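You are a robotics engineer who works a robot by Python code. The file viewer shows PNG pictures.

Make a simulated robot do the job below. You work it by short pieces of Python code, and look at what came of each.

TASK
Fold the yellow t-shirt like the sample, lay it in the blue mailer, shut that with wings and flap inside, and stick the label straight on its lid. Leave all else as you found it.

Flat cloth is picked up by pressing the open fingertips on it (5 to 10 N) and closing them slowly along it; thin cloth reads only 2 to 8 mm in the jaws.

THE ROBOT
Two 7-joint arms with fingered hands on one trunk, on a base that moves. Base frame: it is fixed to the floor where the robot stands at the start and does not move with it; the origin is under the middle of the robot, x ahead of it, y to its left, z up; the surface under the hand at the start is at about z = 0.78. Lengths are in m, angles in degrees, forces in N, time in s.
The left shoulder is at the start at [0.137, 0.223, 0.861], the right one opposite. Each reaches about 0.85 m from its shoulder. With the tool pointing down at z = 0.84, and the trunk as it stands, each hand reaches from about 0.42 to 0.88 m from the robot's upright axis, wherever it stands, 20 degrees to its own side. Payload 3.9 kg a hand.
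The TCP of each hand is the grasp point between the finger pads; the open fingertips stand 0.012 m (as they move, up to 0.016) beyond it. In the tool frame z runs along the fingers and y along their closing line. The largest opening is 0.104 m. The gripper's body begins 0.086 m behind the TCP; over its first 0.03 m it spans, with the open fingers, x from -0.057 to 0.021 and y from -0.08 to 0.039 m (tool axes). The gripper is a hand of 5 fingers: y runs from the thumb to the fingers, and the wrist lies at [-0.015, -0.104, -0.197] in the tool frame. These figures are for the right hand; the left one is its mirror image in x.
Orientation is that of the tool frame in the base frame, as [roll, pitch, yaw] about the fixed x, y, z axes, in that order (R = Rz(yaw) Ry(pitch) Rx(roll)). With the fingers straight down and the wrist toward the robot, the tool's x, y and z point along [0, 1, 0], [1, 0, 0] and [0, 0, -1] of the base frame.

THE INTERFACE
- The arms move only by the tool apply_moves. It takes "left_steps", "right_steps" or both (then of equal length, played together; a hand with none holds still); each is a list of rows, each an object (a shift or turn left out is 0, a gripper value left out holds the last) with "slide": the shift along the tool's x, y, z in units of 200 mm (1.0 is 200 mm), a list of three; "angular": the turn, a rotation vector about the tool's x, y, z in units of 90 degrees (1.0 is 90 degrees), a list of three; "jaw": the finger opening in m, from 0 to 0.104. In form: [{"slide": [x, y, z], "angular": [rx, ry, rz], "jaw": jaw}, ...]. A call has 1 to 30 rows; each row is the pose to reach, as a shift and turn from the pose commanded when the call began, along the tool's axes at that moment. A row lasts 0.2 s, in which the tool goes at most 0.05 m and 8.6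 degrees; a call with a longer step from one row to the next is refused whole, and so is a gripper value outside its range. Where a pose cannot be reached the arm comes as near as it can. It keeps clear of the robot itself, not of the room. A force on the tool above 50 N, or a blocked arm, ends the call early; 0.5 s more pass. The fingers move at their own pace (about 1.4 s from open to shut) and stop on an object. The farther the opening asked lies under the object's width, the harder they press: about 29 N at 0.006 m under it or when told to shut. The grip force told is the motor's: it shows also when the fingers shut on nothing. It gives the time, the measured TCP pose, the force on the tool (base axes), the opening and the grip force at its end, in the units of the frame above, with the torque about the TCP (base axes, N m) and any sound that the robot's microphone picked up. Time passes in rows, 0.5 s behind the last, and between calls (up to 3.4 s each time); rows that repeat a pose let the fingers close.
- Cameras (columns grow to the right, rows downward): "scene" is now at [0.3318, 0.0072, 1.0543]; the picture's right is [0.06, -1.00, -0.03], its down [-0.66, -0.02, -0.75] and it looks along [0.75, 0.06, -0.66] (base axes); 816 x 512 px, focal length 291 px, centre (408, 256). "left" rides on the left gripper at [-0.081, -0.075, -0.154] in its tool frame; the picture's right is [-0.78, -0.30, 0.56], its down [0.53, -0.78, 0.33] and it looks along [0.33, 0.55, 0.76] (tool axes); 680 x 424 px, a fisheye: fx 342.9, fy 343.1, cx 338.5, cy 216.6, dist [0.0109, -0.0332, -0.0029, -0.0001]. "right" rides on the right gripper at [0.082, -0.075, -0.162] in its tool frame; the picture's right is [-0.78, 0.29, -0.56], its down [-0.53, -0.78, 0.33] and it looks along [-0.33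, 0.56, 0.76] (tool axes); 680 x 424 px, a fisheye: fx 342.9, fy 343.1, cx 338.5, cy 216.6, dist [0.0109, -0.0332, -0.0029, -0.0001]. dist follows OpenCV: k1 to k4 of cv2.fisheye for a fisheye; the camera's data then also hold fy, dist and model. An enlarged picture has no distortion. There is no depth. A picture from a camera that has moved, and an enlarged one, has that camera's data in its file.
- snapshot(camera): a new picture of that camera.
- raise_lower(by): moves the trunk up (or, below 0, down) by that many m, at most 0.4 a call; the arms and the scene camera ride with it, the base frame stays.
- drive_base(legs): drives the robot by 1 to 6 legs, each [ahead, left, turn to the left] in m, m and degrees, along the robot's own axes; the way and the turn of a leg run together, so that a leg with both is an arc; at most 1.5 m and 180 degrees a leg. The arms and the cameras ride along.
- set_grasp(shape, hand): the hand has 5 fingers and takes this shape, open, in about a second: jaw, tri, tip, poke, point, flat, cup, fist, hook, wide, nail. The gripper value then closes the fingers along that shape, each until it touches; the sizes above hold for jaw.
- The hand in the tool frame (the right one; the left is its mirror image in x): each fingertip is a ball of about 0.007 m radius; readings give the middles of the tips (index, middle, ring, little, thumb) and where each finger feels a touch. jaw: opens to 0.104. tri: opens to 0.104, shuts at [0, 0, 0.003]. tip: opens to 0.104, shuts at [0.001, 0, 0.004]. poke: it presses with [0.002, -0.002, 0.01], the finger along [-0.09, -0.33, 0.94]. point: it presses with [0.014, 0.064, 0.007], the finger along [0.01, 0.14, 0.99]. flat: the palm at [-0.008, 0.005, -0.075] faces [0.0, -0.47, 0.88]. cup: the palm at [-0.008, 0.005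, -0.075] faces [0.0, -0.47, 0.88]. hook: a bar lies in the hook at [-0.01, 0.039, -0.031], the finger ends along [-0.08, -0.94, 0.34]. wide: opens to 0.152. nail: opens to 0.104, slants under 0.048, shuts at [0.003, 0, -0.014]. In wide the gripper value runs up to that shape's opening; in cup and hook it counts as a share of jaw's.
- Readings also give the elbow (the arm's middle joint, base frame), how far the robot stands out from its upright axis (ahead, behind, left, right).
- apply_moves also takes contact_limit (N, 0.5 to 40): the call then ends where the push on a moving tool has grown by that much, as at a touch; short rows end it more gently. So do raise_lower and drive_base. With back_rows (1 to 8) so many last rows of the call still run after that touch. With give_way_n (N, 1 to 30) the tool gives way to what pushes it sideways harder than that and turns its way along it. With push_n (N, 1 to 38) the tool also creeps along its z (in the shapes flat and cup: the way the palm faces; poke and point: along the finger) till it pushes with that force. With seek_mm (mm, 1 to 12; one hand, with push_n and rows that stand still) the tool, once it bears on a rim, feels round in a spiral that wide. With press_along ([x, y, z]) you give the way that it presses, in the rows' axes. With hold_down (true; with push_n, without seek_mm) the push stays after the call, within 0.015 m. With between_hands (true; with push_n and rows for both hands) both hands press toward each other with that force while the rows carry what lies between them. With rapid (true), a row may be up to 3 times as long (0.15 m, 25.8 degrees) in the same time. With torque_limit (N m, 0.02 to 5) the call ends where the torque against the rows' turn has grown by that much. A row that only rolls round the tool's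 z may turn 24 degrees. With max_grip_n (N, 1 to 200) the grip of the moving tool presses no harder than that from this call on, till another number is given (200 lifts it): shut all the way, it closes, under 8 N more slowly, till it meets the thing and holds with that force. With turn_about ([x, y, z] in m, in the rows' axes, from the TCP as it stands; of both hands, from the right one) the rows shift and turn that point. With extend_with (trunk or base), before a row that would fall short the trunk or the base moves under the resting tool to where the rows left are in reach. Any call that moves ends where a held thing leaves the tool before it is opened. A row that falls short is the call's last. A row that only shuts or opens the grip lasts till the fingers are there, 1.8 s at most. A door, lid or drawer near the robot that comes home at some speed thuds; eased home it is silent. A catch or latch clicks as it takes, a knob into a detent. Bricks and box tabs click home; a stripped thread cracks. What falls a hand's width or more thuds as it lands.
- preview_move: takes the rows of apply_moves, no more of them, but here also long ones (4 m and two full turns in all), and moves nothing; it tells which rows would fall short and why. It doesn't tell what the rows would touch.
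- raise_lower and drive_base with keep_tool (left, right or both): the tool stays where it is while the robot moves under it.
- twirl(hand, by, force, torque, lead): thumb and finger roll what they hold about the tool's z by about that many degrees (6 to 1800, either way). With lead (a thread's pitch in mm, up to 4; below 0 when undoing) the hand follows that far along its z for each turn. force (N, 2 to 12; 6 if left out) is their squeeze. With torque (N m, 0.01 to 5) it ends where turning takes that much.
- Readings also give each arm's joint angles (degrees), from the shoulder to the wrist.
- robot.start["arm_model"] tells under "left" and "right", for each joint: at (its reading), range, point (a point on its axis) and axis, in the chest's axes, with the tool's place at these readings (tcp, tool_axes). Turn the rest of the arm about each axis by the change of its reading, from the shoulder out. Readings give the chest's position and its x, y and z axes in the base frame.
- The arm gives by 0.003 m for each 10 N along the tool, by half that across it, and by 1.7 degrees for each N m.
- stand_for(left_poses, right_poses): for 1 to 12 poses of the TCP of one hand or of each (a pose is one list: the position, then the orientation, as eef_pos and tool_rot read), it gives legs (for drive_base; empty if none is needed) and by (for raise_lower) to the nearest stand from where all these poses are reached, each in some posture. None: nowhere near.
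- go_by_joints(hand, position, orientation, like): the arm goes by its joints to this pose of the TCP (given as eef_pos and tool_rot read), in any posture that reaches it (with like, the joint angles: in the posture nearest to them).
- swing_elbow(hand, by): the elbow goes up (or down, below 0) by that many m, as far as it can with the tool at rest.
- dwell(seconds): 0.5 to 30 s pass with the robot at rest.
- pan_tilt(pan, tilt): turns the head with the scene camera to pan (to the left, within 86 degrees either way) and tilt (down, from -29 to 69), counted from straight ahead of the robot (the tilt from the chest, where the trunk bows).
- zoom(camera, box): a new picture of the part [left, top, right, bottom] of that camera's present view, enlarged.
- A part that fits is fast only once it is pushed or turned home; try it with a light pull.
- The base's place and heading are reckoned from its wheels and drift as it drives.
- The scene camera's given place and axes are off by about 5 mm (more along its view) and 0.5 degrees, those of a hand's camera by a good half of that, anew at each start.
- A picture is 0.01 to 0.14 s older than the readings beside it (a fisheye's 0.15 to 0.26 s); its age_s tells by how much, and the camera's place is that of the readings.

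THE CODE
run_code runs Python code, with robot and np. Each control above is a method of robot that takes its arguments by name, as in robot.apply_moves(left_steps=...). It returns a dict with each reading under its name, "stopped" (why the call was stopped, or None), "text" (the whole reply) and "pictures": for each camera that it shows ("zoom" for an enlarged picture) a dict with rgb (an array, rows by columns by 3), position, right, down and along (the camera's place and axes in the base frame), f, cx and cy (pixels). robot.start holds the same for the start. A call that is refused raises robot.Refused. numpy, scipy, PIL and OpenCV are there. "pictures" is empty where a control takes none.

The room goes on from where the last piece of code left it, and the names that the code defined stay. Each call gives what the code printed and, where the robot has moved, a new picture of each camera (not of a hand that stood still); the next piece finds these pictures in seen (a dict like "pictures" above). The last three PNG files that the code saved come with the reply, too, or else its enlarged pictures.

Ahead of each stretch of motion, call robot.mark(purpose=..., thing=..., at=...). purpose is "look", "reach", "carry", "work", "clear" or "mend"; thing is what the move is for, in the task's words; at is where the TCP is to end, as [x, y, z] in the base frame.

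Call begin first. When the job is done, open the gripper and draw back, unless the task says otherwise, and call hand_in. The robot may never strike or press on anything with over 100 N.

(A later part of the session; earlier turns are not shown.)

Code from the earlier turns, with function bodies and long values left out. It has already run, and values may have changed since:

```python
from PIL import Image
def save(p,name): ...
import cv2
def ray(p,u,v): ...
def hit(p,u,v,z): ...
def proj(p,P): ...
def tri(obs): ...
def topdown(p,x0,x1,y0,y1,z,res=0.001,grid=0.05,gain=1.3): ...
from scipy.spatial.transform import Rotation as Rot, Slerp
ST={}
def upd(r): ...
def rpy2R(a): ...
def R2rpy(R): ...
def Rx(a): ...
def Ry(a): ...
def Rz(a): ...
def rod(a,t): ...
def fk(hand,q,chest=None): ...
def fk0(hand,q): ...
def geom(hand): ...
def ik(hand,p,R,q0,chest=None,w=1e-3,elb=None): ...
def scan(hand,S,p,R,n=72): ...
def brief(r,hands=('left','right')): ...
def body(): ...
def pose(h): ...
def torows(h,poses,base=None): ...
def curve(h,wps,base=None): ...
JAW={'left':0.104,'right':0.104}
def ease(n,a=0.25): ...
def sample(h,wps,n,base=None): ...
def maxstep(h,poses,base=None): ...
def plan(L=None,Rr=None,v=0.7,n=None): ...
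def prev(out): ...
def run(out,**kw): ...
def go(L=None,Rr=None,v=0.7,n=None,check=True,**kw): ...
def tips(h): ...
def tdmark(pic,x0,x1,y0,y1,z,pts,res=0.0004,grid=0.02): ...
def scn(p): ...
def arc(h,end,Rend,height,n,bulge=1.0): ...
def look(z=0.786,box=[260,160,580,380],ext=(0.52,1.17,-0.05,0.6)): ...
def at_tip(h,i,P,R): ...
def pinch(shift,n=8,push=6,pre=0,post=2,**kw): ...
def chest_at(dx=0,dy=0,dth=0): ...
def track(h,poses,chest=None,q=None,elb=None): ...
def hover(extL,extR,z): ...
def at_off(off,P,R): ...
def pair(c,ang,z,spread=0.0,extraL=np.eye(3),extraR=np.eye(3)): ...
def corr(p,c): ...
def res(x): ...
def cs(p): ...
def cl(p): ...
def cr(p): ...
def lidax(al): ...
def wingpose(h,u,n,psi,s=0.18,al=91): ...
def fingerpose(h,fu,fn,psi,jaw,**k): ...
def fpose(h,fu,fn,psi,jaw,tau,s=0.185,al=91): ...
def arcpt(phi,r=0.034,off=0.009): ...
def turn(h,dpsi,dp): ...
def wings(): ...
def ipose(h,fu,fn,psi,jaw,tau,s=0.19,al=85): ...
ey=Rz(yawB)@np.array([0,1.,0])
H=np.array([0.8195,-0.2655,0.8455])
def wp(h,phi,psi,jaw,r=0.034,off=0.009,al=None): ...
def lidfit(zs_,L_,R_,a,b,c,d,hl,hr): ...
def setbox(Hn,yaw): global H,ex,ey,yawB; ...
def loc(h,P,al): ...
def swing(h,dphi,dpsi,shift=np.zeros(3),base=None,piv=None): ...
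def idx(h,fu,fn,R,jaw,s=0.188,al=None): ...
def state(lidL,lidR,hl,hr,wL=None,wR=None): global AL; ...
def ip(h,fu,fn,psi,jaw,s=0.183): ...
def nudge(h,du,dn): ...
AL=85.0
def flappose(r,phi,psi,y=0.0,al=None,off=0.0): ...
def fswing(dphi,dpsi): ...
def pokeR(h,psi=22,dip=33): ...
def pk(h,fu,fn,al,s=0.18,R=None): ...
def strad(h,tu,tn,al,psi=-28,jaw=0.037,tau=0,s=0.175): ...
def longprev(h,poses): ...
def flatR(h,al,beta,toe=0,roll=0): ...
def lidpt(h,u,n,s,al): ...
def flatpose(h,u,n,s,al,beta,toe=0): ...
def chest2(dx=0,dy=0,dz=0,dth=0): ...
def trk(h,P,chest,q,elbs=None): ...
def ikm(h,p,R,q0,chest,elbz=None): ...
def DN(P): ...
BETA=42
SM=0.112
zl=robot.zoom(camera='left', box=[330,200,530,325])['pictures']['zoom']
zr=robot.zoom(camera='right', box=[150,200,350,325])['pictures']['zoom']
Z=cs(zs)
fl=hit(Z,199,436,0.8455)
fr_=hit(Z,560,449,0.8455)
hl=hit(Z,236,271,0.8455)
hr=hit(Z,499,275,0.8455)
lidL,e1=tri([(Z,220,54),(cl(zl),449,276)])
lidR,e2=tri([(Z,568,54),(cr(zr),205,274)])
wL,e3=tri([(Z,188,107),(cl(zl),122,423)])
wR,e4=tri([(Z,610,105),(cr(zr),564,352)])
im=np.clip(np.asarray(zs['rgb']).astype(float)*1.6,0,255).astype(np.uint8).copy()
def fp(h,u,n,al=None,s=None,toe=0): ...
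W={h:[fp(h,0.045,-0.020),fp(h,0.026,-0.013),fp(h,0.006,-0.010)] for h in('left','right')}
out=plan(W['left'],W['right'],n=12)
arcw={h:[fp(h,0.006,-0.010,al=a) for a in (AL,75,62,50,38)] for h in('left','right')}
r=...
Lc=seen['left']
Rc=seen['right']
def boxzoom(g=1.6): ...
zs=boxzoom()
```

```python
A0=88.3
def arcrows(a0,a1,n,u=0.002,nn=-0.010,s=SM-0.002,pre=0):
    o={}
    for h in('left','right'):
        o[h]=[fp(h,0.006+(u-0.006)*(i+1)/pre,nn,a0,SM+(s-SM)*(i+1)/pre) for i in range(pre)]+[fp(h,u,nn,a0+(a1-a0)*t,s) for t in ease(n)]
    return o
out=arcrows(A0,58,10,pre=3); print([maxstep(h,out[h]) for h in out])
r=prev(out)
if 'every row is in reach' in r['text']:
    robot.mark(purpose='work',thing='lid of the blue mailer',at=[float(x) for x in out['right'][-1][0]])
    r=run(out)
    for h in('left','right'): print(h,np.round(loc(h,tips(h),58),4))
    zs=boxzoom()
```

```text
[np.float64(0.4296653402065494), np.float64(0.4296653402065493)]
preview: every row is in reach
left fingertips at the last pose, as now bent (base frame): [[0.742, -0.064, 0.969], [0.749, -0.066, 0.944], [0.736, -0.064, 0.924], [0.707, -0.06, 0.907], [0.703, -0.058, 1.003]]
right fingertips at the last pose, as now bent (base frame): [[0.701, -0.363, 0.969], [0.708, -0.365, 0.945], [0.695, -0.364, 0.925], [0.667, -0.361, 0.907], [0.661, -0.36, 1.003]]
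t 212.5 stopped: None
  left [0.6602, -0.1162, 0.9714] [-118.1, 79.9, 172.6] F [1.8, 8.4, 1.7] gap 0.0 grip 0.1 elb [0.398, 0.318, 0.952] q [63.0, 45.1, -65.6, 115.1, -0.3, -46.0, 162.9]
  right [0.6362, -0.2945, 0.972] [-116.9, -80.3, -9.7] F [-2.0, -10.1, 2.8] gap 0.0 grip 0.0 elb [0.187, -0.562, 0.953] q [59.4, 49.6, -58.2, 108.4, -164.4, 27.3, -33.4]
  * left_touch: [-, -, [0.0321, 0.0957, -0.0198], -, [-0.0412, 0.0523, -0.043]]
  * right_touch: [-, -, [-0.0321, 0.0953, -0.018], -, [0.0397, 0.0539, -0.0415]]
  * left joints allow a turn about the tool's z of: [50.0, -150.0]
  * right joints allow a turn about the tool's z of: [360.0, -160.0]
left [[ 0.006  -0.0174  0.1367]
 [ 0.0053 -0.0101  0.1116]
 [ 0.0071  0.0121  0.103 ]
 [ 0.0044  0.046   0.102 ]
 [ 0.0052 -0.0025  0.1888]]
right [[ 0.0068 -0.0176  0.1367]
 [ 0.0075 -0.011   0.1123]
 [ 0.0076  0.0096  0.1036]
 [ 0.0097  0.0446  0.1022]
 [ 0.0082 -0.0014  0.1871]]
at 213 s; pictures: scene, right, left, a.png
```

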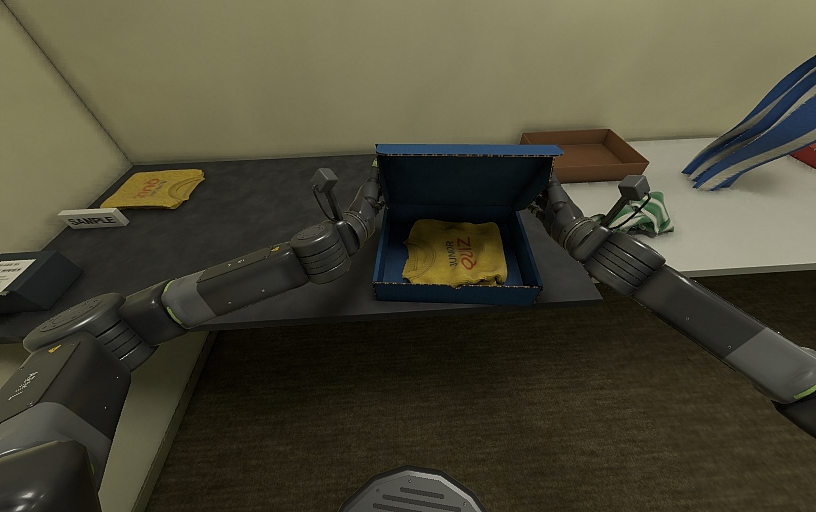

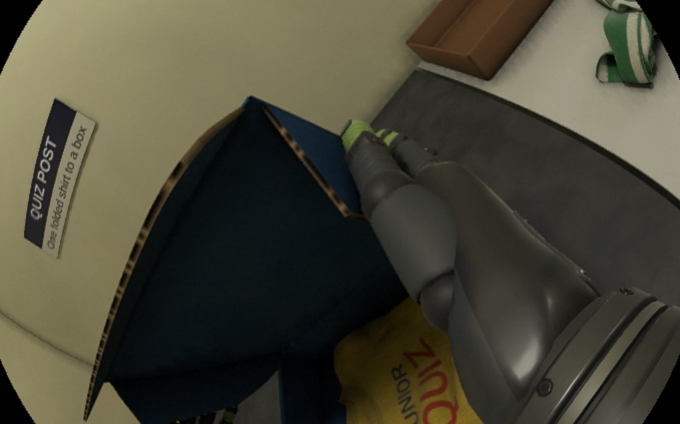

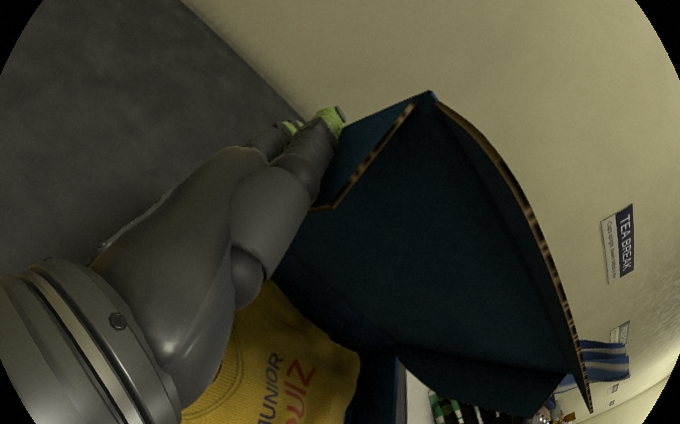

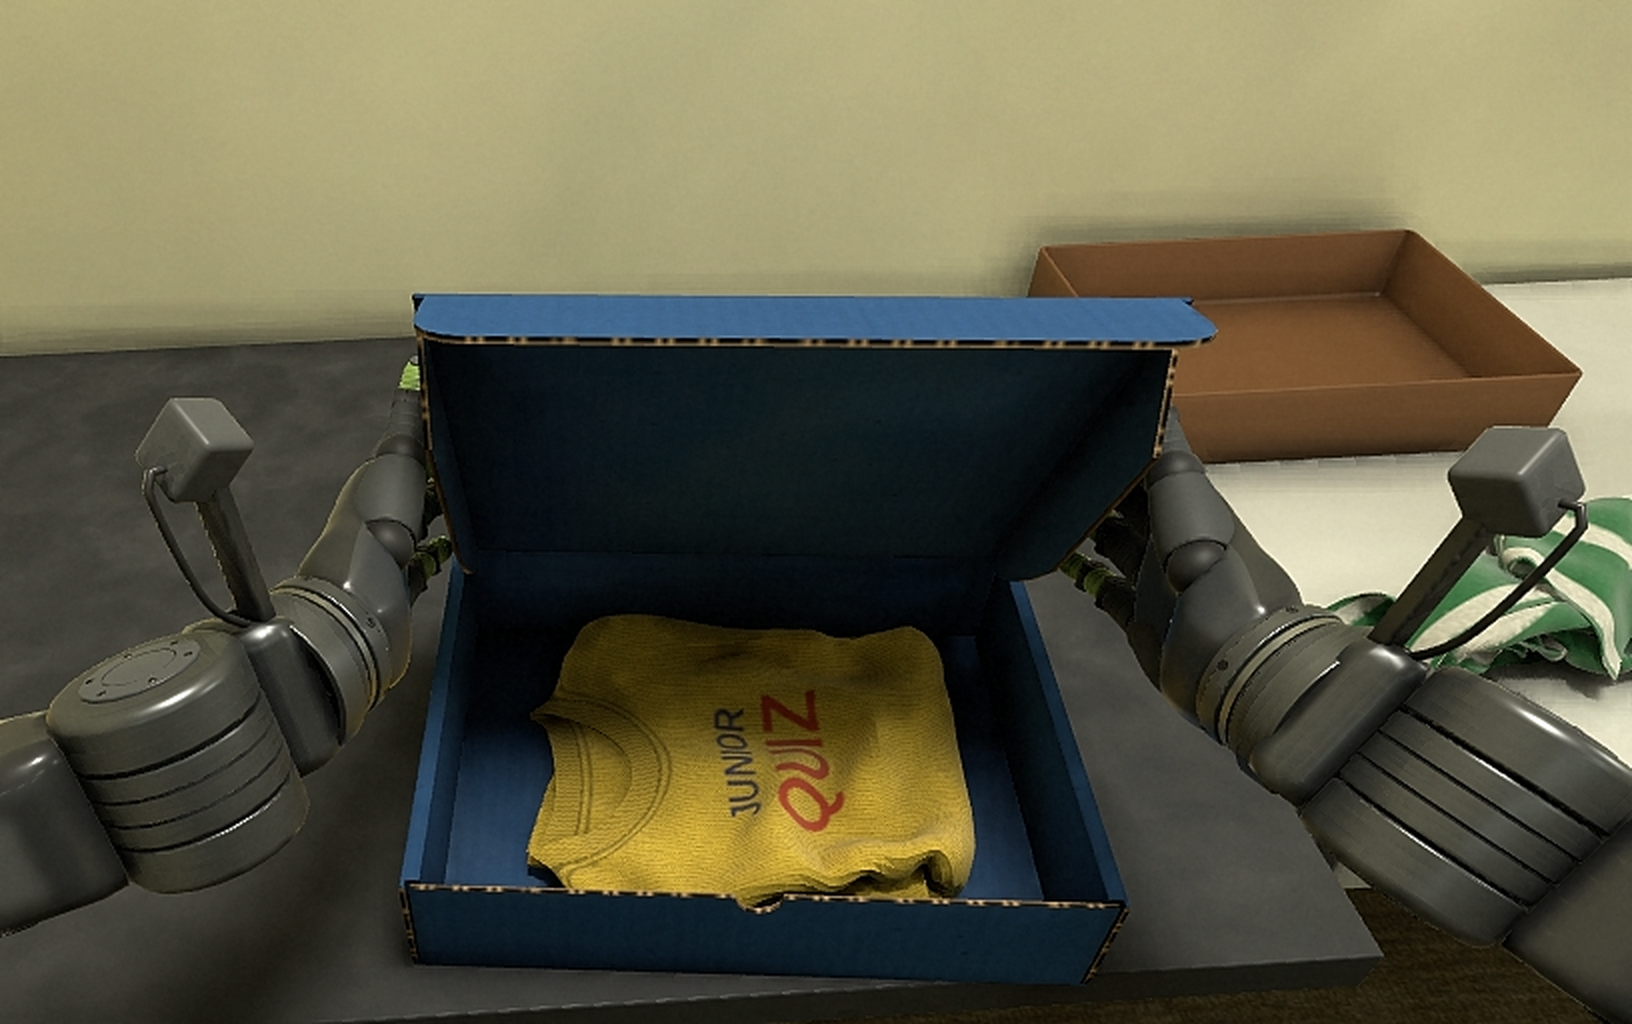

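```python
Lc=seen['left']; Rc=seen['right']; Z=cs(zs)
fl=hit(Z,402/2,882/2,0.8455); fr_=hit(Z,1128/2,905/2,0.8455); hl=hit(Z,474/2,550/2,0.8455); hr=hit(Z,1002/2,558/2,0.8455)
print('front',fl,fr_,np.linalg.norm(fl-fr_),'hinge',hl,hr,np.linalg.norm(hl-hr))
lidL,e1=tri([(Z,415/2,297/2),(cl(Lc),431,93)]); lidR,e2=tri([(Z,1191/2,301/2),(cr(Rc),250,99)])
wL,e3=tri([(Z,431/2,452/2),(cl(Lc),333,207)]); wR,e4=tri([(Z,1157/2,455/2),(cr(Rc),347,214)])
print(lidL,e1,lidR,e2,wL,e3,wR,e4)
Hold=H.copy(); state(lidL,lidR,hl,hr,wL,wR)
print('front mid',(fl+fr_)/2-H, 'yaw',np.degrees(np.arctan2(-(fl-fr_)[0],(fl-fr_)[1])))
for h in('left','right'): print(h,np.round(loc(h,tips(h),AL),4), loc(h,lidL if h=='left' else lidR,AL))
q=np.array(ST['right_joint angles']); p,R=pose('right')
for dz in(0,-0.04,-0.08,-0.12):
    e=np.array(ST['right_elbow'])+np.array([0,-dz*1.0,dz]); qq,ep,er,pts=ik('right',p,R,q,elb=e,w=1e-4); print(dz,np.round(qq),np.round(pts[3],3),ep,er)
```

```text
front [ 0.5444 -0.0276  0.8455] [ 0.5016 -0.3513  0.8455] 0.3265804990043916 hinge [ 0.7895 -0.0692  0.8455] [ 0.7504 -0.3756  0.8455] 0.3089055523537365
[ 0.6677 -0.0555  1.064 ] [0.0005178366050972972, 0.0005178366050971748] [ 0.6321 -0.3573  1.0623] [0.0002481824204386185, 0.0002481824204382693] [ 0.6356 -0.0572  1.0146] [0.001501984878895545, 0.0015019848788951876] [ 0.6    -0.3469  1.0142] [8.522384967175858e-05, 8.522384967176389e-05]
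H [ 0.77   -0.2224  0.8455] yaw -6.722867783658259 -7.2867929853805045 AL 60.906086198591844 lat 0.0012101415339079583 len 0.24910595915589517 0.3039338864769931
left wing [-0.0035  0.0519  0.2224] 93.81625278920141
right wing [-0.0066  0.0521  0.2221] 97.24254056990958
front mid [-0.247   0.0329  0.    ] yaw -7.5233789965035
left [[ 0.0081 -0.0197  0.1323]
 [ 0.0074 -0.0136  0.1069]
 [ 0.0094  0.0081  0.0971]
 [ 0.007   0.0419  0.0945]
 [ 0.0079 -0.0021  0.1835]] [0.0022 0.0002 0.2502]
right [[ 0.0046 -0.0158  0.1345]
 [ 0.0054 -0.0105  0.1098]
 [ 0.0053  0.0096  0.1001]
 [ 0.0071  0.0445  0.0969]
 [ 0.0055  0.003   0.184 ]] [-0.0002 -0.0002  0.248 ]
0 [  60.   49.  -58.  108. -164.   27.  -34.] [ 0.187 -0.561  0.952] 4.5578463550635775e-08 3.3819597070727206e-05
-0.04 [  49.   43.  -43.  108. -153.   31.  -54.] [ 0.182 -0.536  0.906] 2.8966785846944327e-07 3.2299154173176616e-05
-0.08 [  41.   35.  -30.  108. -146.   36.  -70.] [ 0.181 -0.502  0.866] 4.187482988993568e-06 0.00031930672281956987
-0.12 [  41.   35.  -30.  108. -146.   37.  -71.] [ 0.181 -0.5    0.864] 4.405390633556895e-05 0.002925664566417566
at 213 s; pictures: none, as the robot has not moved
```

```python
setbox(H,-7.3)
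cmd={h:out[h][-1][:2] for h in out}
def about(p,R,ang,Hc=None):
    Q=Rot.from_rotvec(-ey*np.radians(ang)).as_matrix(); Hc=H if Hc is None else Hc   # closing by ang
    return Hc+Q@(p-Hc),Q@R
print(about(lidL,np.eye(3),20)[0])
robot.mark(purpose='work',thing='lid of the blue mailer',at=[float(x) for x in about(*cmd['right'],22)[0]])
r=robot.swing_elbow(hand='right',by=-0.09); brief(r)
out={h:[about(*cmd[h],22*t)+(None,) for t in ease(8)] for h in cmd}
print([maxstep(h,out[h]) for h in out]); r=prev(out)
```

```text
[ 0.6009 -0.0469  1.0089]
t 213.9 stopped: None
  left [0.6601, -0.1157, 0.9721] [-118.4, 80.0, 172.4] F [0.4, 8.6, 2.5] gap 0.0 grip 0.0 elb [0.398, 0.317, 0.952] q [62.9, 45.1, -65.5, 115.1, -0.4, -46.1, 162.9]
  right [0.6364, -0.2946, 0.9724] [-117.2, -80.4, -9.5] F [-2.0, -10.8, 2.9] gap 0.0 grip 0.0 elb [0.181, -0.502, 0.866] q [41.0, 35.3, -29.8, 108.2, -146.8, 36.3, -70.0]
  * left_touch: [-, -, [0.0337, 0.0955, -0.0191], -, [-0.0394, 0.0516, -0.0429]]
  * right_touch: [-, -, [-0.0314, 0.0954, -0.018], -, [0.0388, 0.054, -0.0425]]
[np.float64(0.38759689655458995), np.float64(0.3875968965545899)]
preview: every row is in reach
left fingertips at the last pose, as now bent (base frame): [[0.7, -0.062, 0.94], [0.715, -0.065, 0.92], [0.711, -0.064, 0.896], [0.69, -0.061, 0.87], [0.651, -0.054, 0.959]]
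right fingertips at the last pose, as now bent (base frame): [[0.66, -0.353, 0.939], [0.676, -0.355, 0.919], [0.671, -0.354, 0.895], [0.65, -0.354, 0.868], [0.611, -0.349, 0.954]]
at 214 s; pictures: scene
```

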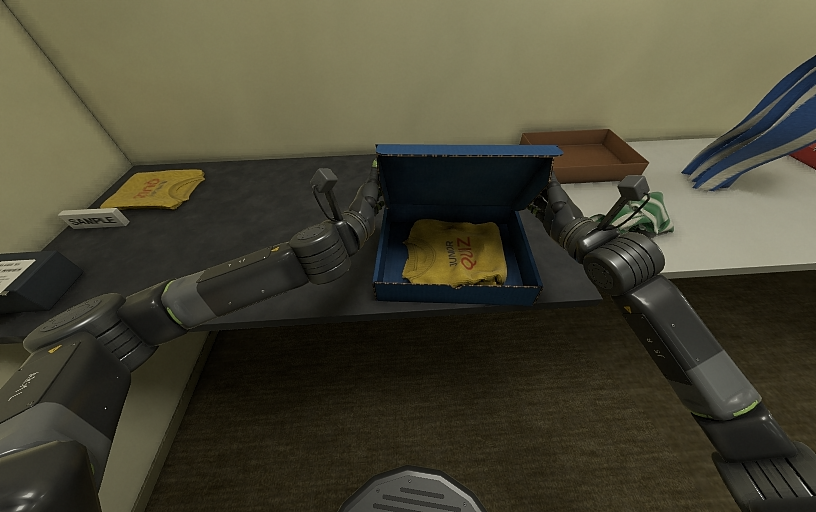

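```python
def runb(out,base,**kw):
    r=robot.apply_moves(**{h+'_steps':torows(h,p,base.get(h)) for h,p in out.items()},**kw)
    for h,p in out.items():
        if p[-1][2] is not None: JAW[h]=p[-1][2]
    brief(r,tuple(out.keys())); return r
r=runb(out,cmd,contact_limit=12) if False else runb(out,cmd)
cmd={h:out[h][-1][:2] for h in out}
zs=boxzoom(1.8)
```

```text
t 216.1 stopped: None
  left [0.6231, -0.111, 0.9168] [60.2, 78.5, -8.9] F [2.4, 7.6, -1.2] gap 0.0 grip 0.1 elb [0.282, 0.274, 0.811] q [24.7, 29.8, -37.6, 109.7, -50.6, -22.5, 166.2]
  right [0.5988, -0.2895, 0.9166] [58.8, -77.6, 174.6] F [-1.5, -11.0, 1.9] gap 0.0 grip 0.1 elb [0.116, -0.463, 0.811] q [22.7, 30.1, -25.5, 103.1, -154.5, 1.3, -85.8]
  * left_touch: [-, -, [0.0315, 0.0951, -0.019], -, [-0.0393, 0.0529, -0.0419]]
  * right_touch: [-, -, [-0.0315, 0.096, -0.0181], -, [0.0382, 0.0552, -0.0409]]
  * left joints allow a turn about the tool's z of: [10.0, -190.0]
  * right joints allow a turn about the tool's z of: [360.0, -130.0]
at 216 s; pictures: scene, right, left, a.png
```

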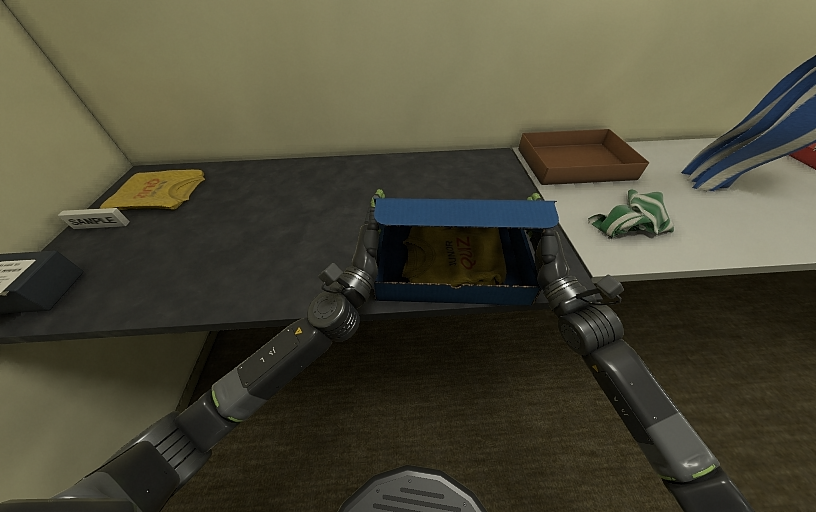

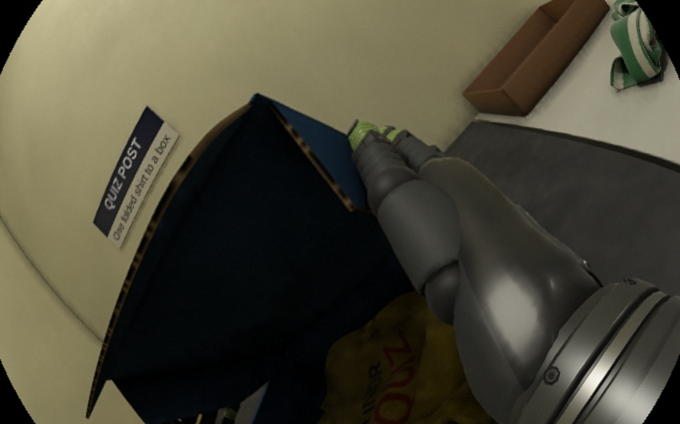

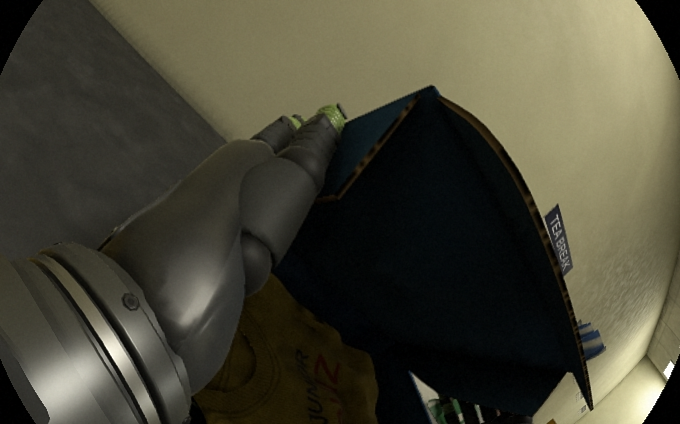

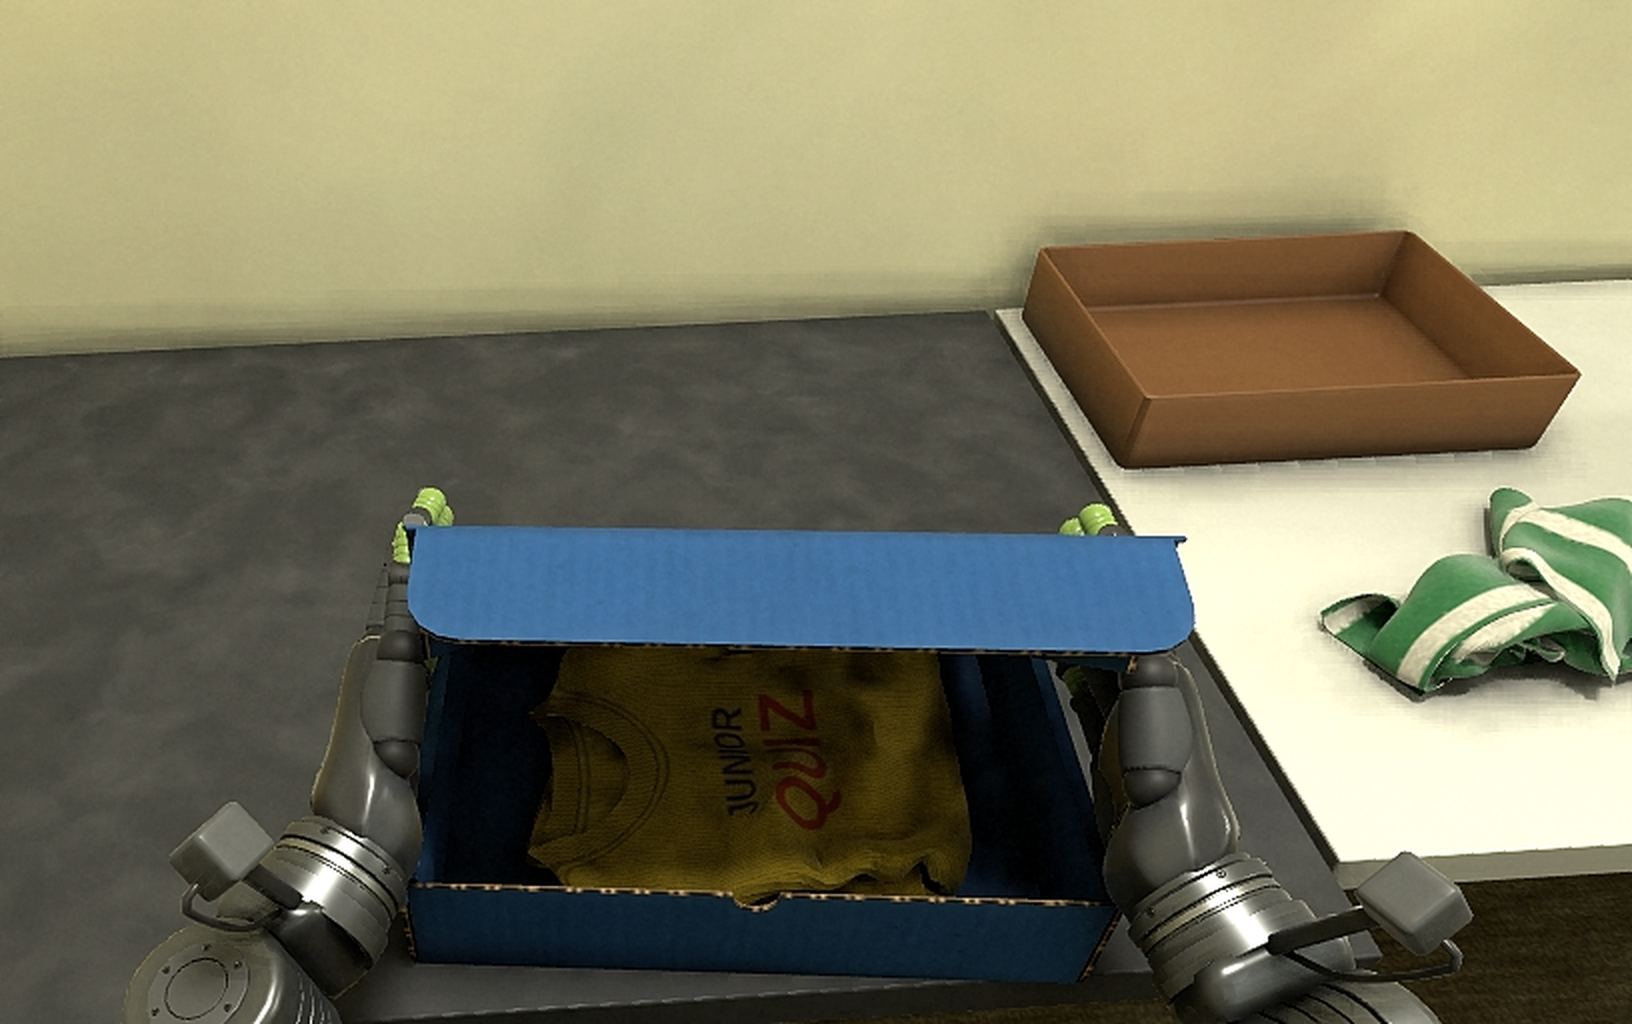

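```python
Lc=seen['left']; Rc=seen['right']; Z=cs(zs)
fl=hit(Z,412/2,884/2,0.8455); fr_=hit(Z,1112/2,905/2,0.8455)
lidL,e1=tri([(Z,406/2,527/2),(cl(Lc),433,89)]); lidR,e2=tri([(Z,1185/2,539/2),(cr(Rc),256,96)])
print(fl,fr_,lidL,e1,lidR,e2)
top=(lidL+lidR)/2; al=np.degrees(np.arcsin((top[2]-0.8455)/0.249)); yw=np.degrees(np.arctan2(-(lidL-lidR)[0],(lidL-lidR)[1]))
Hn=top+Rz(yw)@np.array([0.249*np.cos(np.radians(al)),0,0]); Hn[2]=0.8455; print(al,yw,Hn,H)
setbox(Hn,(yw-7.3)/2); AL=al
for h in('left','right'): print(h,np.round(loc(h,tips(h),AL),4))
def rollpose(h,p,R,th,back,inw,dal):
    sv,nv=lidax(AL); uv=ey*(1 if h=='left' else -1); C=H+uv*0.151
    ax=np.cross(nv,uv); Q=Rot.from_rotvec(ax*np.radians(th)).as_matrix()
    p=p+uv*back-nv*inw
    return about(C+Q@(p-C),Q@R,dal)
def rollrows(h,n=13,TH=75,DA=14):
    o=[]
    for t in ease(n,0.2):
        th=TH*t; o.append(rollpose(h,*cmd[h],th,0.006*np.clip((th-10)/35,0,1),0.012*np.clip((th-35)/40,0,1),DA*t)+(None,))
    return o
out={h:rollrows(h) for h in cmd}; print([maxstep(h,out[h]) for h in out]); r=prev(out)
for h in out:
    T=np.array(ST[h+'_fingertips']); p,R,_=out[h][-1]; print(h,np.round(loc(h,T@R.T+p,AL-14),4))
    track(h,[x[:2] for x in out[h][1::3]+out[h][-1:]])
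```

```text
[ 0.543  -0.0321  0.8455] [ 0.5023 -0.3447  0.8455] [ 0.5994 -0.0461  1.0027] [0.0003098264653786029, 0.0003098264653785912] [ 0.5622 -0.3473  1.0016] [0.00021783426382794617, 0.00021783426382791562]
38.996956826045476 -7.037756032302662 [ 0.7728 -0.2204  0.8455] [ 0.77   -0.2224  0.8455]
left [[ 0.0067 -0.0174  0.1335]
 [ 0.0058 -0.0112  0.1082]
 [ 0.0056  0.009   0.0976]
 [ 0.0049  0.0443  0.096 ]
 [ 0.0074  0.0002  0.1828]]
right [[ 0.0068 -0.0149  0.1362]
 [ 0.0076 -0.0096  0.1115]
 [ 0.0069  0.0113  0.1016]
 [ 0.0094  0.0454  0.0984]
 [ 0.0077  0.0055  0.1831]]
[np.float64(0.7964650447724847), np.float64(0.7964650447759656)]
preview: every row is in reach
left fingertips at the last pose, as now bent (base frame): [[0.674, -0.087, 0.915], [0.697, -0.085, 0.902], [0.707, -0.066, 0.894], [0.709, -0.033, 0.886], [0.631, -0.063, 0.933]]
right fingertips at the last pose, as now bent (base frame): [[0.643, -0.326, 0.913], [0.665, -0.334, 0.902], [0.669, -0.355, 0.892], [0.664, -0.388, 0.885], [0.598, -0.339, 0.929]]
left [[-0.026  -0.0158  0.1329]
 [-0.0205 -0.0135  0.1074]
 [-0.001  -0.0084  0.0968]
 [ 0.033   0.001   0.0948]
 [-0.0083 -0.0122  0.1819]]
left [ 0.617 -0.107  0.905] err 0.000 0.0 [ 26.  34. -39. 108. -51. -16. 166.] elb [0.29 0.3  0.83] wr [0.47 0.06 0.86]
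left [ 0.609 -0.08   0.881] err 0.000 0.0 [ 32.  47. -43. 106. -51.  -0. 166.] elb [0.31 0.35 0.88] wr [0.5  0.12 0.88]
left [ 0.609 -0.054  0.868] err 0.000 0.0 [ 45.  55. -52. 102. -57.  14. 168.] elb [0.33 0.37 0.93] wr [0.54 0.15 0.91]
left [ 0.612 -0.035  0.86 ] err 0.000 0.0 [ 58.  57. -59.  99. -70.  29. 172.] elb [0.35 0.37 0.97] wr [0.57 0.16 0.96]
left [ 0.614 -0.028  0.858] err 0.000 0.0 [ 64.  58. -65.  98. -72.  33. 172.] elb [0.36 0.37 0.99] wr [0.58 0.16 0.98]
right [[-0.0231 -0.0134  0.1342]
 [-0.0176 -0.0128  0.1095]
 [ 0.0026 -0.0068  0.0998]
 [ 0.0362 -0.0008  0.0968]
 [-0.0034 -0.0095  0.1813]]
right [ 0.592 -0.291  0.904] err 0.000 0.0 [  29.   39.  -35.  100. -154.   -5.  -83.] elb [ 0.12 -0.51  0.85] wr [ 0.41 -0.41  0.86]
right [ 0.577 -0.315  0.88 ] err 0.000 0.0 [  50.   54.  -62.   93. -164.  -20.  -70.] elb [ 0.14 -0.57  0.94] wr [ 0.42 -0.48  0.87]
right [ 0.571 -0.341  0.866] err 0.000 0.0 [  81.   58.  -99.   85. -164.  -32.  -71.] elb [ 0.18 -0.59  1.03] wr [ 0.45 -0.52  0.91]
right [ 0.569 -0.362  0.858] err 0.000 0.0 [ 106.   51. -128.   80. -164.  -38.  -76.] elb [ 0.21 -0.58  1.1 ] wr [ 0.48 -0.54  0.95]
right [ 0.569 -0.368  0.857] err 0.000 0.0 [ 112.   48. -136.   80. -164.  -39.  -78.] elb [ 0.23 -0.57  1.13] wr [ 0.48 -0.54  0.97]
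at 216 s; pictures: scene
```

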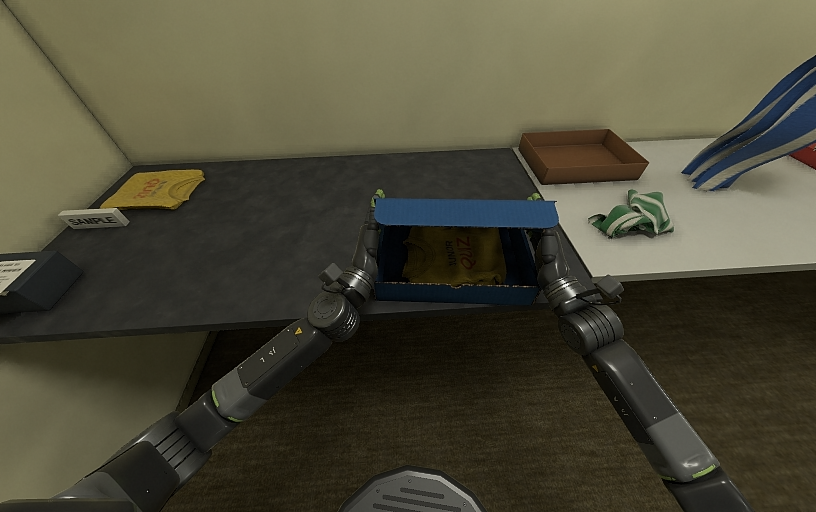

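```python
RT={'left':np.array([0.0326,0.0981,-0.0244]),'right':np.array([-0.0326,0.0981,-0.0244])}
def sm(t,a,b): x=np.clip((t-a)/(b-a),0,1); return x*x*(3-2*x)*0.5+x*0.5
def roll2(h,t,DB=36,TH=70,DA=15,TOE=8):
    p,R=cmd[h]; sv,nv=lidax(AL); uv=ey*(1 if h=='left' else -1); C=H+uv*0.151
    ring=p+R@RT[h]
    Qb=Rot.from_rotvec(ey*np.radians(DB*sm(t,0,0.7))).as_matrix(); R1=Qb@R
    D=R1@np.array([0,0.882,0.471]); N=R1@np.array([0,-0.471,0.882])
    R1=Rot.from_rotvec(np.cross(D,N)*np.radians(TOE*sm(t,0,0.4))).as_matrix()@R1
    ring=ring+uv*0.005*sm(t,0.3,0.7)-nv*0.016*sm(t,0.6,1.0)
    Q=Rot.from_rotvec(np.cross(nv,uv)*np.radians(TH*sm(t,0.2,1.0))).as_matrix()
    ring=C+Q@(ring-C); R2=Q@R1
    return about(ring-R2@RT[h],R2,DA*t)
ts=ease(16,0.15)
out={h:[roll2(h,t)+(None,) for t in ts] for h in cmd}; print([maxstep(h,out[h]) for h in out]); r=prev(out)
for h in out:
    T=np.array(ST[h+'_fingertips'])
    for i in(3,6,9,12,15):
        p,R,_=out[h][i]; print(h,i,np.round(loc(h,T@R.T+p,AL-15*ts[i]),3).tolist())
    track(h,[x[:2] for x in out[h][1::2]])
```

```text
[np.float64(0.9366009274830014), np.float64(0.9366009274799432)]
preview: every row is in reach
left fingertips at the last pose, as now bent (base frame): [[0.694, -0.108, 0.911], [0.708, -0.092, 0.897], [0.706, -0.07, 0.893], [0.691, -0.039, 0.895], [0.652, -0.113, 0.943]]
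right fingertips at the last pose, as now bent (base frame): [[0.667, -0.311, 0.909], [0.678, -0.33, 0.896], [0.669, -0.351, 0.891], [0.647, -0.377, 0.894], [0.629, -0.298, 0.939]]
left 3 [[0.002, -0.023, 0.128], [0.001, -0.013, 0.104], [0.002, 0.009, 0.097], [0.004, 0.044, 0.101], [0.007, -0.014, 0.179]]
left 6 [[-0.005, -0.029, 0.119], [-0.002, -0.014, 0.099], [0.006, 0.008, 0.097], [0.019, 0.038, 0.108], [0.002, -0.034, 0.171]]
left 9 [[-0.016, -0.031, 0.112], [-0.005, -0.014, 0.094], [0.01, 0.002, 0.096], [0.032, 0.024, 0.114], [-0.018, -0.045, 0.162]]
left 12 [[-0.034, -0.028, 0.11], [-0.018, -0.017, 0.093], [0.002, -0.007, 0.096], [0.03, 0.005, 0.115], [-0.043, -0.042, 0.16]]
left 15 [[-0.044, -0.024, 0.11], [-0.026, -0.015, 0.093], [-0.004, -0.009, 0.096], [0.025, -0.002, 0.115], [-0.055, -0.036, 0.16]]
left [ 0.621 -0.112  0.915] err 0.000 0.0 [ 26.  32. -39. 109. -47. -22. 166.] elb [0.29 0.28 0.82] wr [0.46 0.04 0.87]
left [ 0.617 -0.107  0.918] err 0.000 0.0 [ 33.  40. -46. 112. -34. -24. 164.] elb [0.31 0.31 0.85] wr [0.47 0.06 0.89]
left [ 0.613 -0.096  0.918] err 0.000 0.0 [ 51.  53. -63. 115. -10. -22. 157.] elb [0.35 0.36 0.94] wr [0.49 0.09 0.93]
left [ 0.611 -0.089  0.915] err 0.000 0.0 [ 79.  58. -87. 115.  21. -22. 138.] elb [0.38 0.37 1.03] wr [0.5  0.1  0.98]
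left [ 0.61  -0.084  0.909] err 0.000 0.0 [  97.   55. -101.  113.   50.  -28.  111.] elb [0.4  0.36 1.08] wr [0.52 0.08 1.03]
left [ 0.607 -0.082  0.9  ] err 0.000 0.0 [ 105.   51. -106.  111.   61.  -36.   95.] elb [0.41 0.34 1.11] wr [0.53 0.06 1.05]
left [ 0.604 -0.079  0.89 ] err 0.000 0.0 [ 108.   48. -108.  110.   64.  -41.   87.] elb [0.42 0.32 1.12] wr [0.53 0.05 1.06]
left [ 0.602 -0.078  0.885] err 0.000 0.0 [ 109.   46. -109.  110.   63.  -43.   85.] elb [0.43 0.32 1.13] wr [0.52 0.04 1.06]
right 3 [[0.001, -0.019, 0.129], [0.001, -0.01, 0.106], [0.002, 0.013, 0.1], [0.007, 0.046, 0.103], [0.006, -0.008, 0.179]]
right 6 [[-0.005, -0.025, 0.121], [-0.001, -0.011, 0.101], [0.006, 0.011, 0.1], [0.022, 0.04, 0.11], [0.002, -0.028, 0.172]]
right 9 [[-0.015, -0.027, 0.114], [-0.004, -0.012, 0.096], [0.012, 0.005, 0.1], [0.035, 0.024, 0.116], [-0.015, -0.039, 0.163]]
right 12 [[-0.032, -0.025, 0.112], [-0.016, -0.015, 0.095], [0.005, -0.005, 0.1], [0.033, 0.004, 0.117], [-0.038, -0.038, 0.161]]
right 15 [[-0.041, -0.021, 0.112], [-0.023, -0.014, 0.095], [-0.001, -0.007, 0.1], [0.028, -0.003, 0.117], [-0.049, -0.033, 0.161]]
right [ 0.597 -0.286  0.914] err 0.000 0.0 [  25.   33.  -28.  103. -153.    2.  -84.] elb [ 0.12 -0.48  0.82] wr [ 0.4  -0.39  0.87]
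right [ 0.592 -0.29   0.917] err 0.000 0.0 [  29.   40.  -34.  105. -147.    5.  -81.] elb [ 0.12 -0.51  0.85] wr [ 0.4  -0.41  0.89]
right [ 0.585 -0.3    0.916] err 0.000 0.0 [  55.   57.  -63.  104. -135.    2.  -75.] elb [ 0.14 -0.58  0.96] wr [ 0.41 -0.44  0.93]
right [ 0.581 -0.307  0.913] err 0.000 0.0 [  60.   57.  -60.  103.  -94.   22. -119.] elb [ 0.15 -0.58  0.98] wr [ 0.43 -0.46  0.98]
right [ 0.579 -0.312  0.907] err 0.000 0.0 [  69.   56.  -64.  102.  -97.   38. -121.] elb [ 0.18 -0.58  1.  ] wr [ 0.45 -0.45  1.02]
right [ 0.576 -0.315  0.898] err 0.000 0.0 [  75.   53.  -67.  101. -101.   48. -126.] elb [ 0.19 -0.58  1.01] wr [ 0.46 -0.43  1.05]
right [ 0.572 -0.317  0.888] err 0.000 0.0 [  78.   52.  -69.  102. -106.   53. -131.] elb [ 0.21 -0.57  1.02] wr [ 0.46 -0.42  1.06]
right [ 0.571 -0.317  0.883] err 0.000 0.0 [  79.   51.  -70.  102. -108.   54. -132.] elb [ 0.21 -0.57  1.02] wr [ 0.46 -0.41  1.06]
at 216 s; pictures: scene
```

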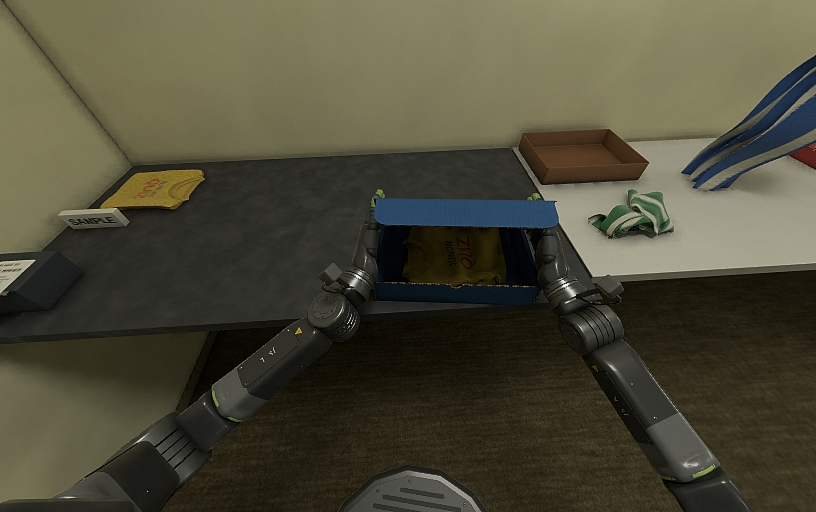

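```python
ts=0.7*ease(14,0.2)
out={h:[roll2(h,t)+(None,) for t in ts] for h in cmd}; print([maxstep(h,out[h]) for h in out])
robot.mark(purpose='work',thing='lid of the blue mailer',at=[float(x) for x in out['right'][-1][0]])
r=runb(out,cmd); cmd2={h:out[h][-1][:2] for h in out}
for h in('left','right'): print(h,np.round(loc(h,tips(h),AL-15*0.7),4))
zs=boxzoom(1.8)
```

```text
[np.float64(0.7790160486856255), np.float64(0.7790160486833367)]
t 219.8 stopped: None
  left [0.6086, -0.0849, 0.9077] [-173.7, 45.6, 90.5] F [0.9, 2.6, -0.7] gap 0.0 grip 0.1 elb [0.407, 0.351, 1.083] q [97.6, 54.0, -98.2, 112.7, 57.2, -35.4, 101.8]
  right [0.5797, -0.3115, 0.903] [-176.7, -46.4, 76.6] F [0.3, -1.3, 2.2] gap 0.0 grip 0.0 elb [0.222, -0.548, 1.201] q [129.5, 43.5, -146.6, 102.3, -160.2, -4.2, -31.2]
  * left_touch: [-, [0.0156, 0.0846, -0.0231], [0.0283, 0.0976, -0.0194], -, -]
  * right_touch: [-, [-0.0144, 0.1016, -0.0136], [-0.0287, 0.0969, -0.0189], -, [0.0163, -0.0049, -0.0695]]
  * left joints allow a turn about the tool's z of: [360.0, -150.0]
  * right joints allow a turn about the tool's z of: [0.0, -140.0]
left [[-0.0221 -0.032   0.111 ]
 [-0.0125 -0.0126  0.0954]
 [ 0.0075 -0.0017  0.0973]
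 [ 0.0311  0.0165  0.1163]
 [-0.0285 -0.0487  0.1618]]
right [[-0.021  -0.0284  0.1117]
 [-0.0092 -0.0137  0.0961]
 [ 0.0103  0.0003  0.097 ]
 [ 0.034   0.0167  0.1148]
 [-0.0268 -0.045   0.1622]]
at 220 s; pictures: scene, right, left, a.png
```

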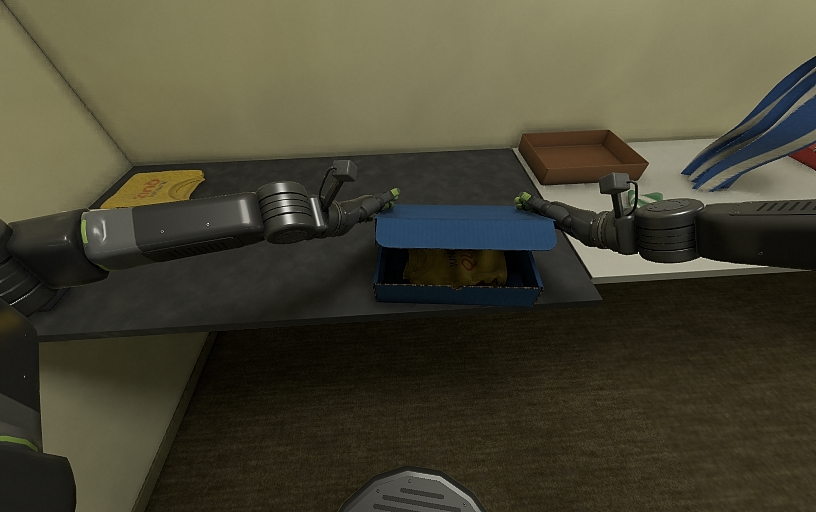

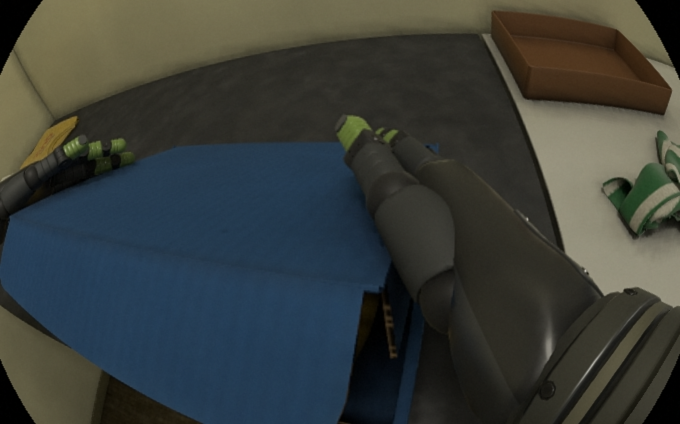

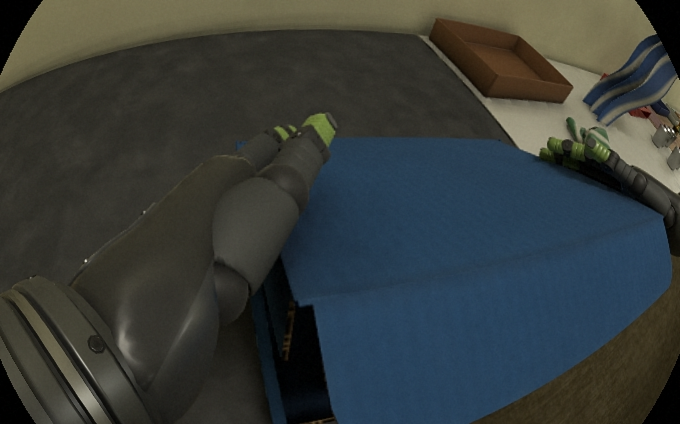

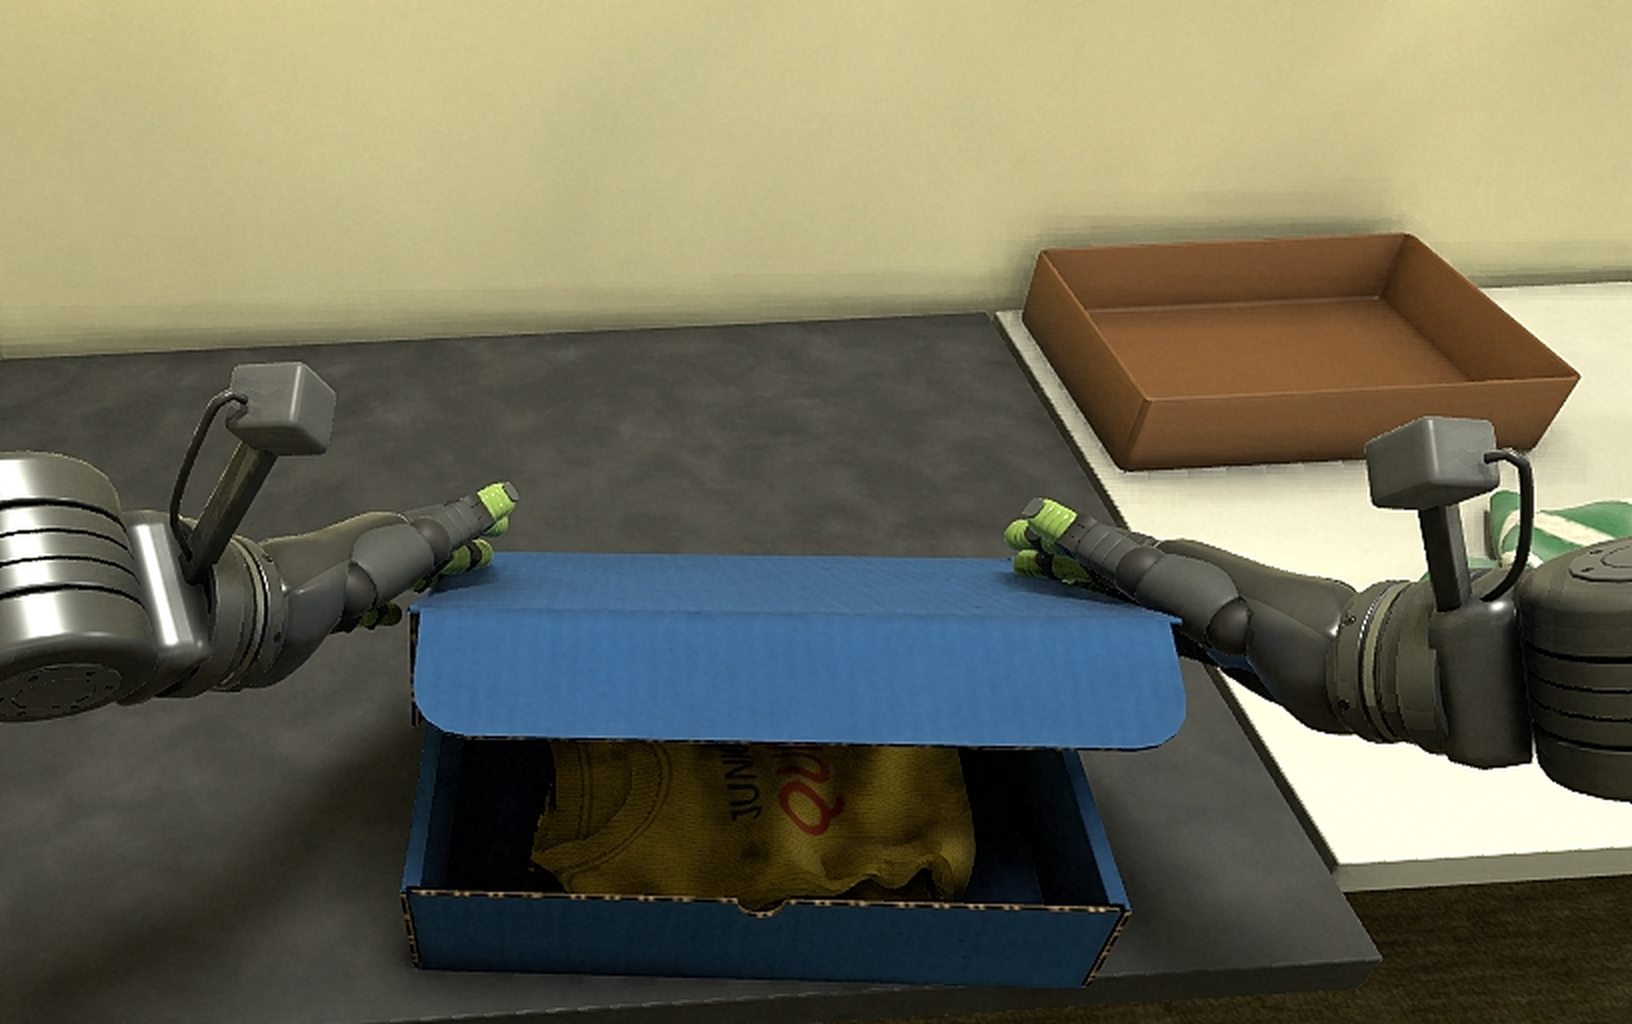

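```python
Lc=seen['left']; Rc=seen['right']
zl=robot.zoom(camera='left', box=[210,230,390,410])['pictures']['zoom']; Image.fromarray(np.asarray(zl['rgb'])).point(lambda v:min(255,int(v*2.2))).save('b.png')
zr=robot.zoom(camera='right', box=[300,230,480,410])['pictures']['zoom']; Image.fromarray(np.asarray(zr['rgb'])).point(lambda v:min(255,int(v*2.2))).save('c.png')
Z=cs(zs)
fl=hit(Z,402/2,889/2,0.8455); fr_=hit(Z,1131/2,910/2,0.8455)
lidL,e1=tri([(Z,411/2,608/2),(cl(Lc),299,303)]); lidR,e2=tri([(Z,1180/2,621/2),(cr(Rc),382,289)])
print(fl,fr_,lidL,e1,lidR,e2)
top=(lidL+lidR)/2; al=np.degrees(np.arcsin((top[2]-0.8455)/0.249)); yw=np.degrees(np.arctan2(-(lidL-lidR)[0],(lidL-lidR)[1]))
Hn=top+Rz(yw)@np.array([0.249*np.cos(np.radians(al)),0,0]); Hn[2]=0.8455; print(al,yw,Hn,H)
# flap angle from its edge
for u,v in((600/2,741/2),(1000/2,748/2)):
    o,d=ray(Z,u,v); best=None
    sv,nv=lidax(al)
    for phi in np.arange(20,110,0.5):
        P=top+0.057*(np.cos(np.radians(phi))*sv+np.sin(np.radians(phi))*nv); w=np.cross(d,ey); e=abs((P-o)@w)/np.linalg.norm(w)
        if best is None or e<best[0]: best=(e,phi)
    print('flap',best)
```

```text
[ 0.5421 -0.0274  0.8455] [ 0.5005 -0.3527  0.8455] [ 0.5821 -0.046   0.978 ] [0.0009690609118302835, 0.0009690609118303081] [ 0.545  -0.3473  0.9761] [0.00041449470034853357, 0.00041449470034846125]
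31.884138074506225 -7.023042181940337 [ 0.7734 -0.2225  0.8455] [ 0.7728 -0.2204  0.8455]
flap (np.float64(3.053120600931988e-06), np.float64(52.0))
flap (np.float64(2.2288082713951273e-05), np.float64(101.5))
at 220 s; pictures: b.png, c.png
```

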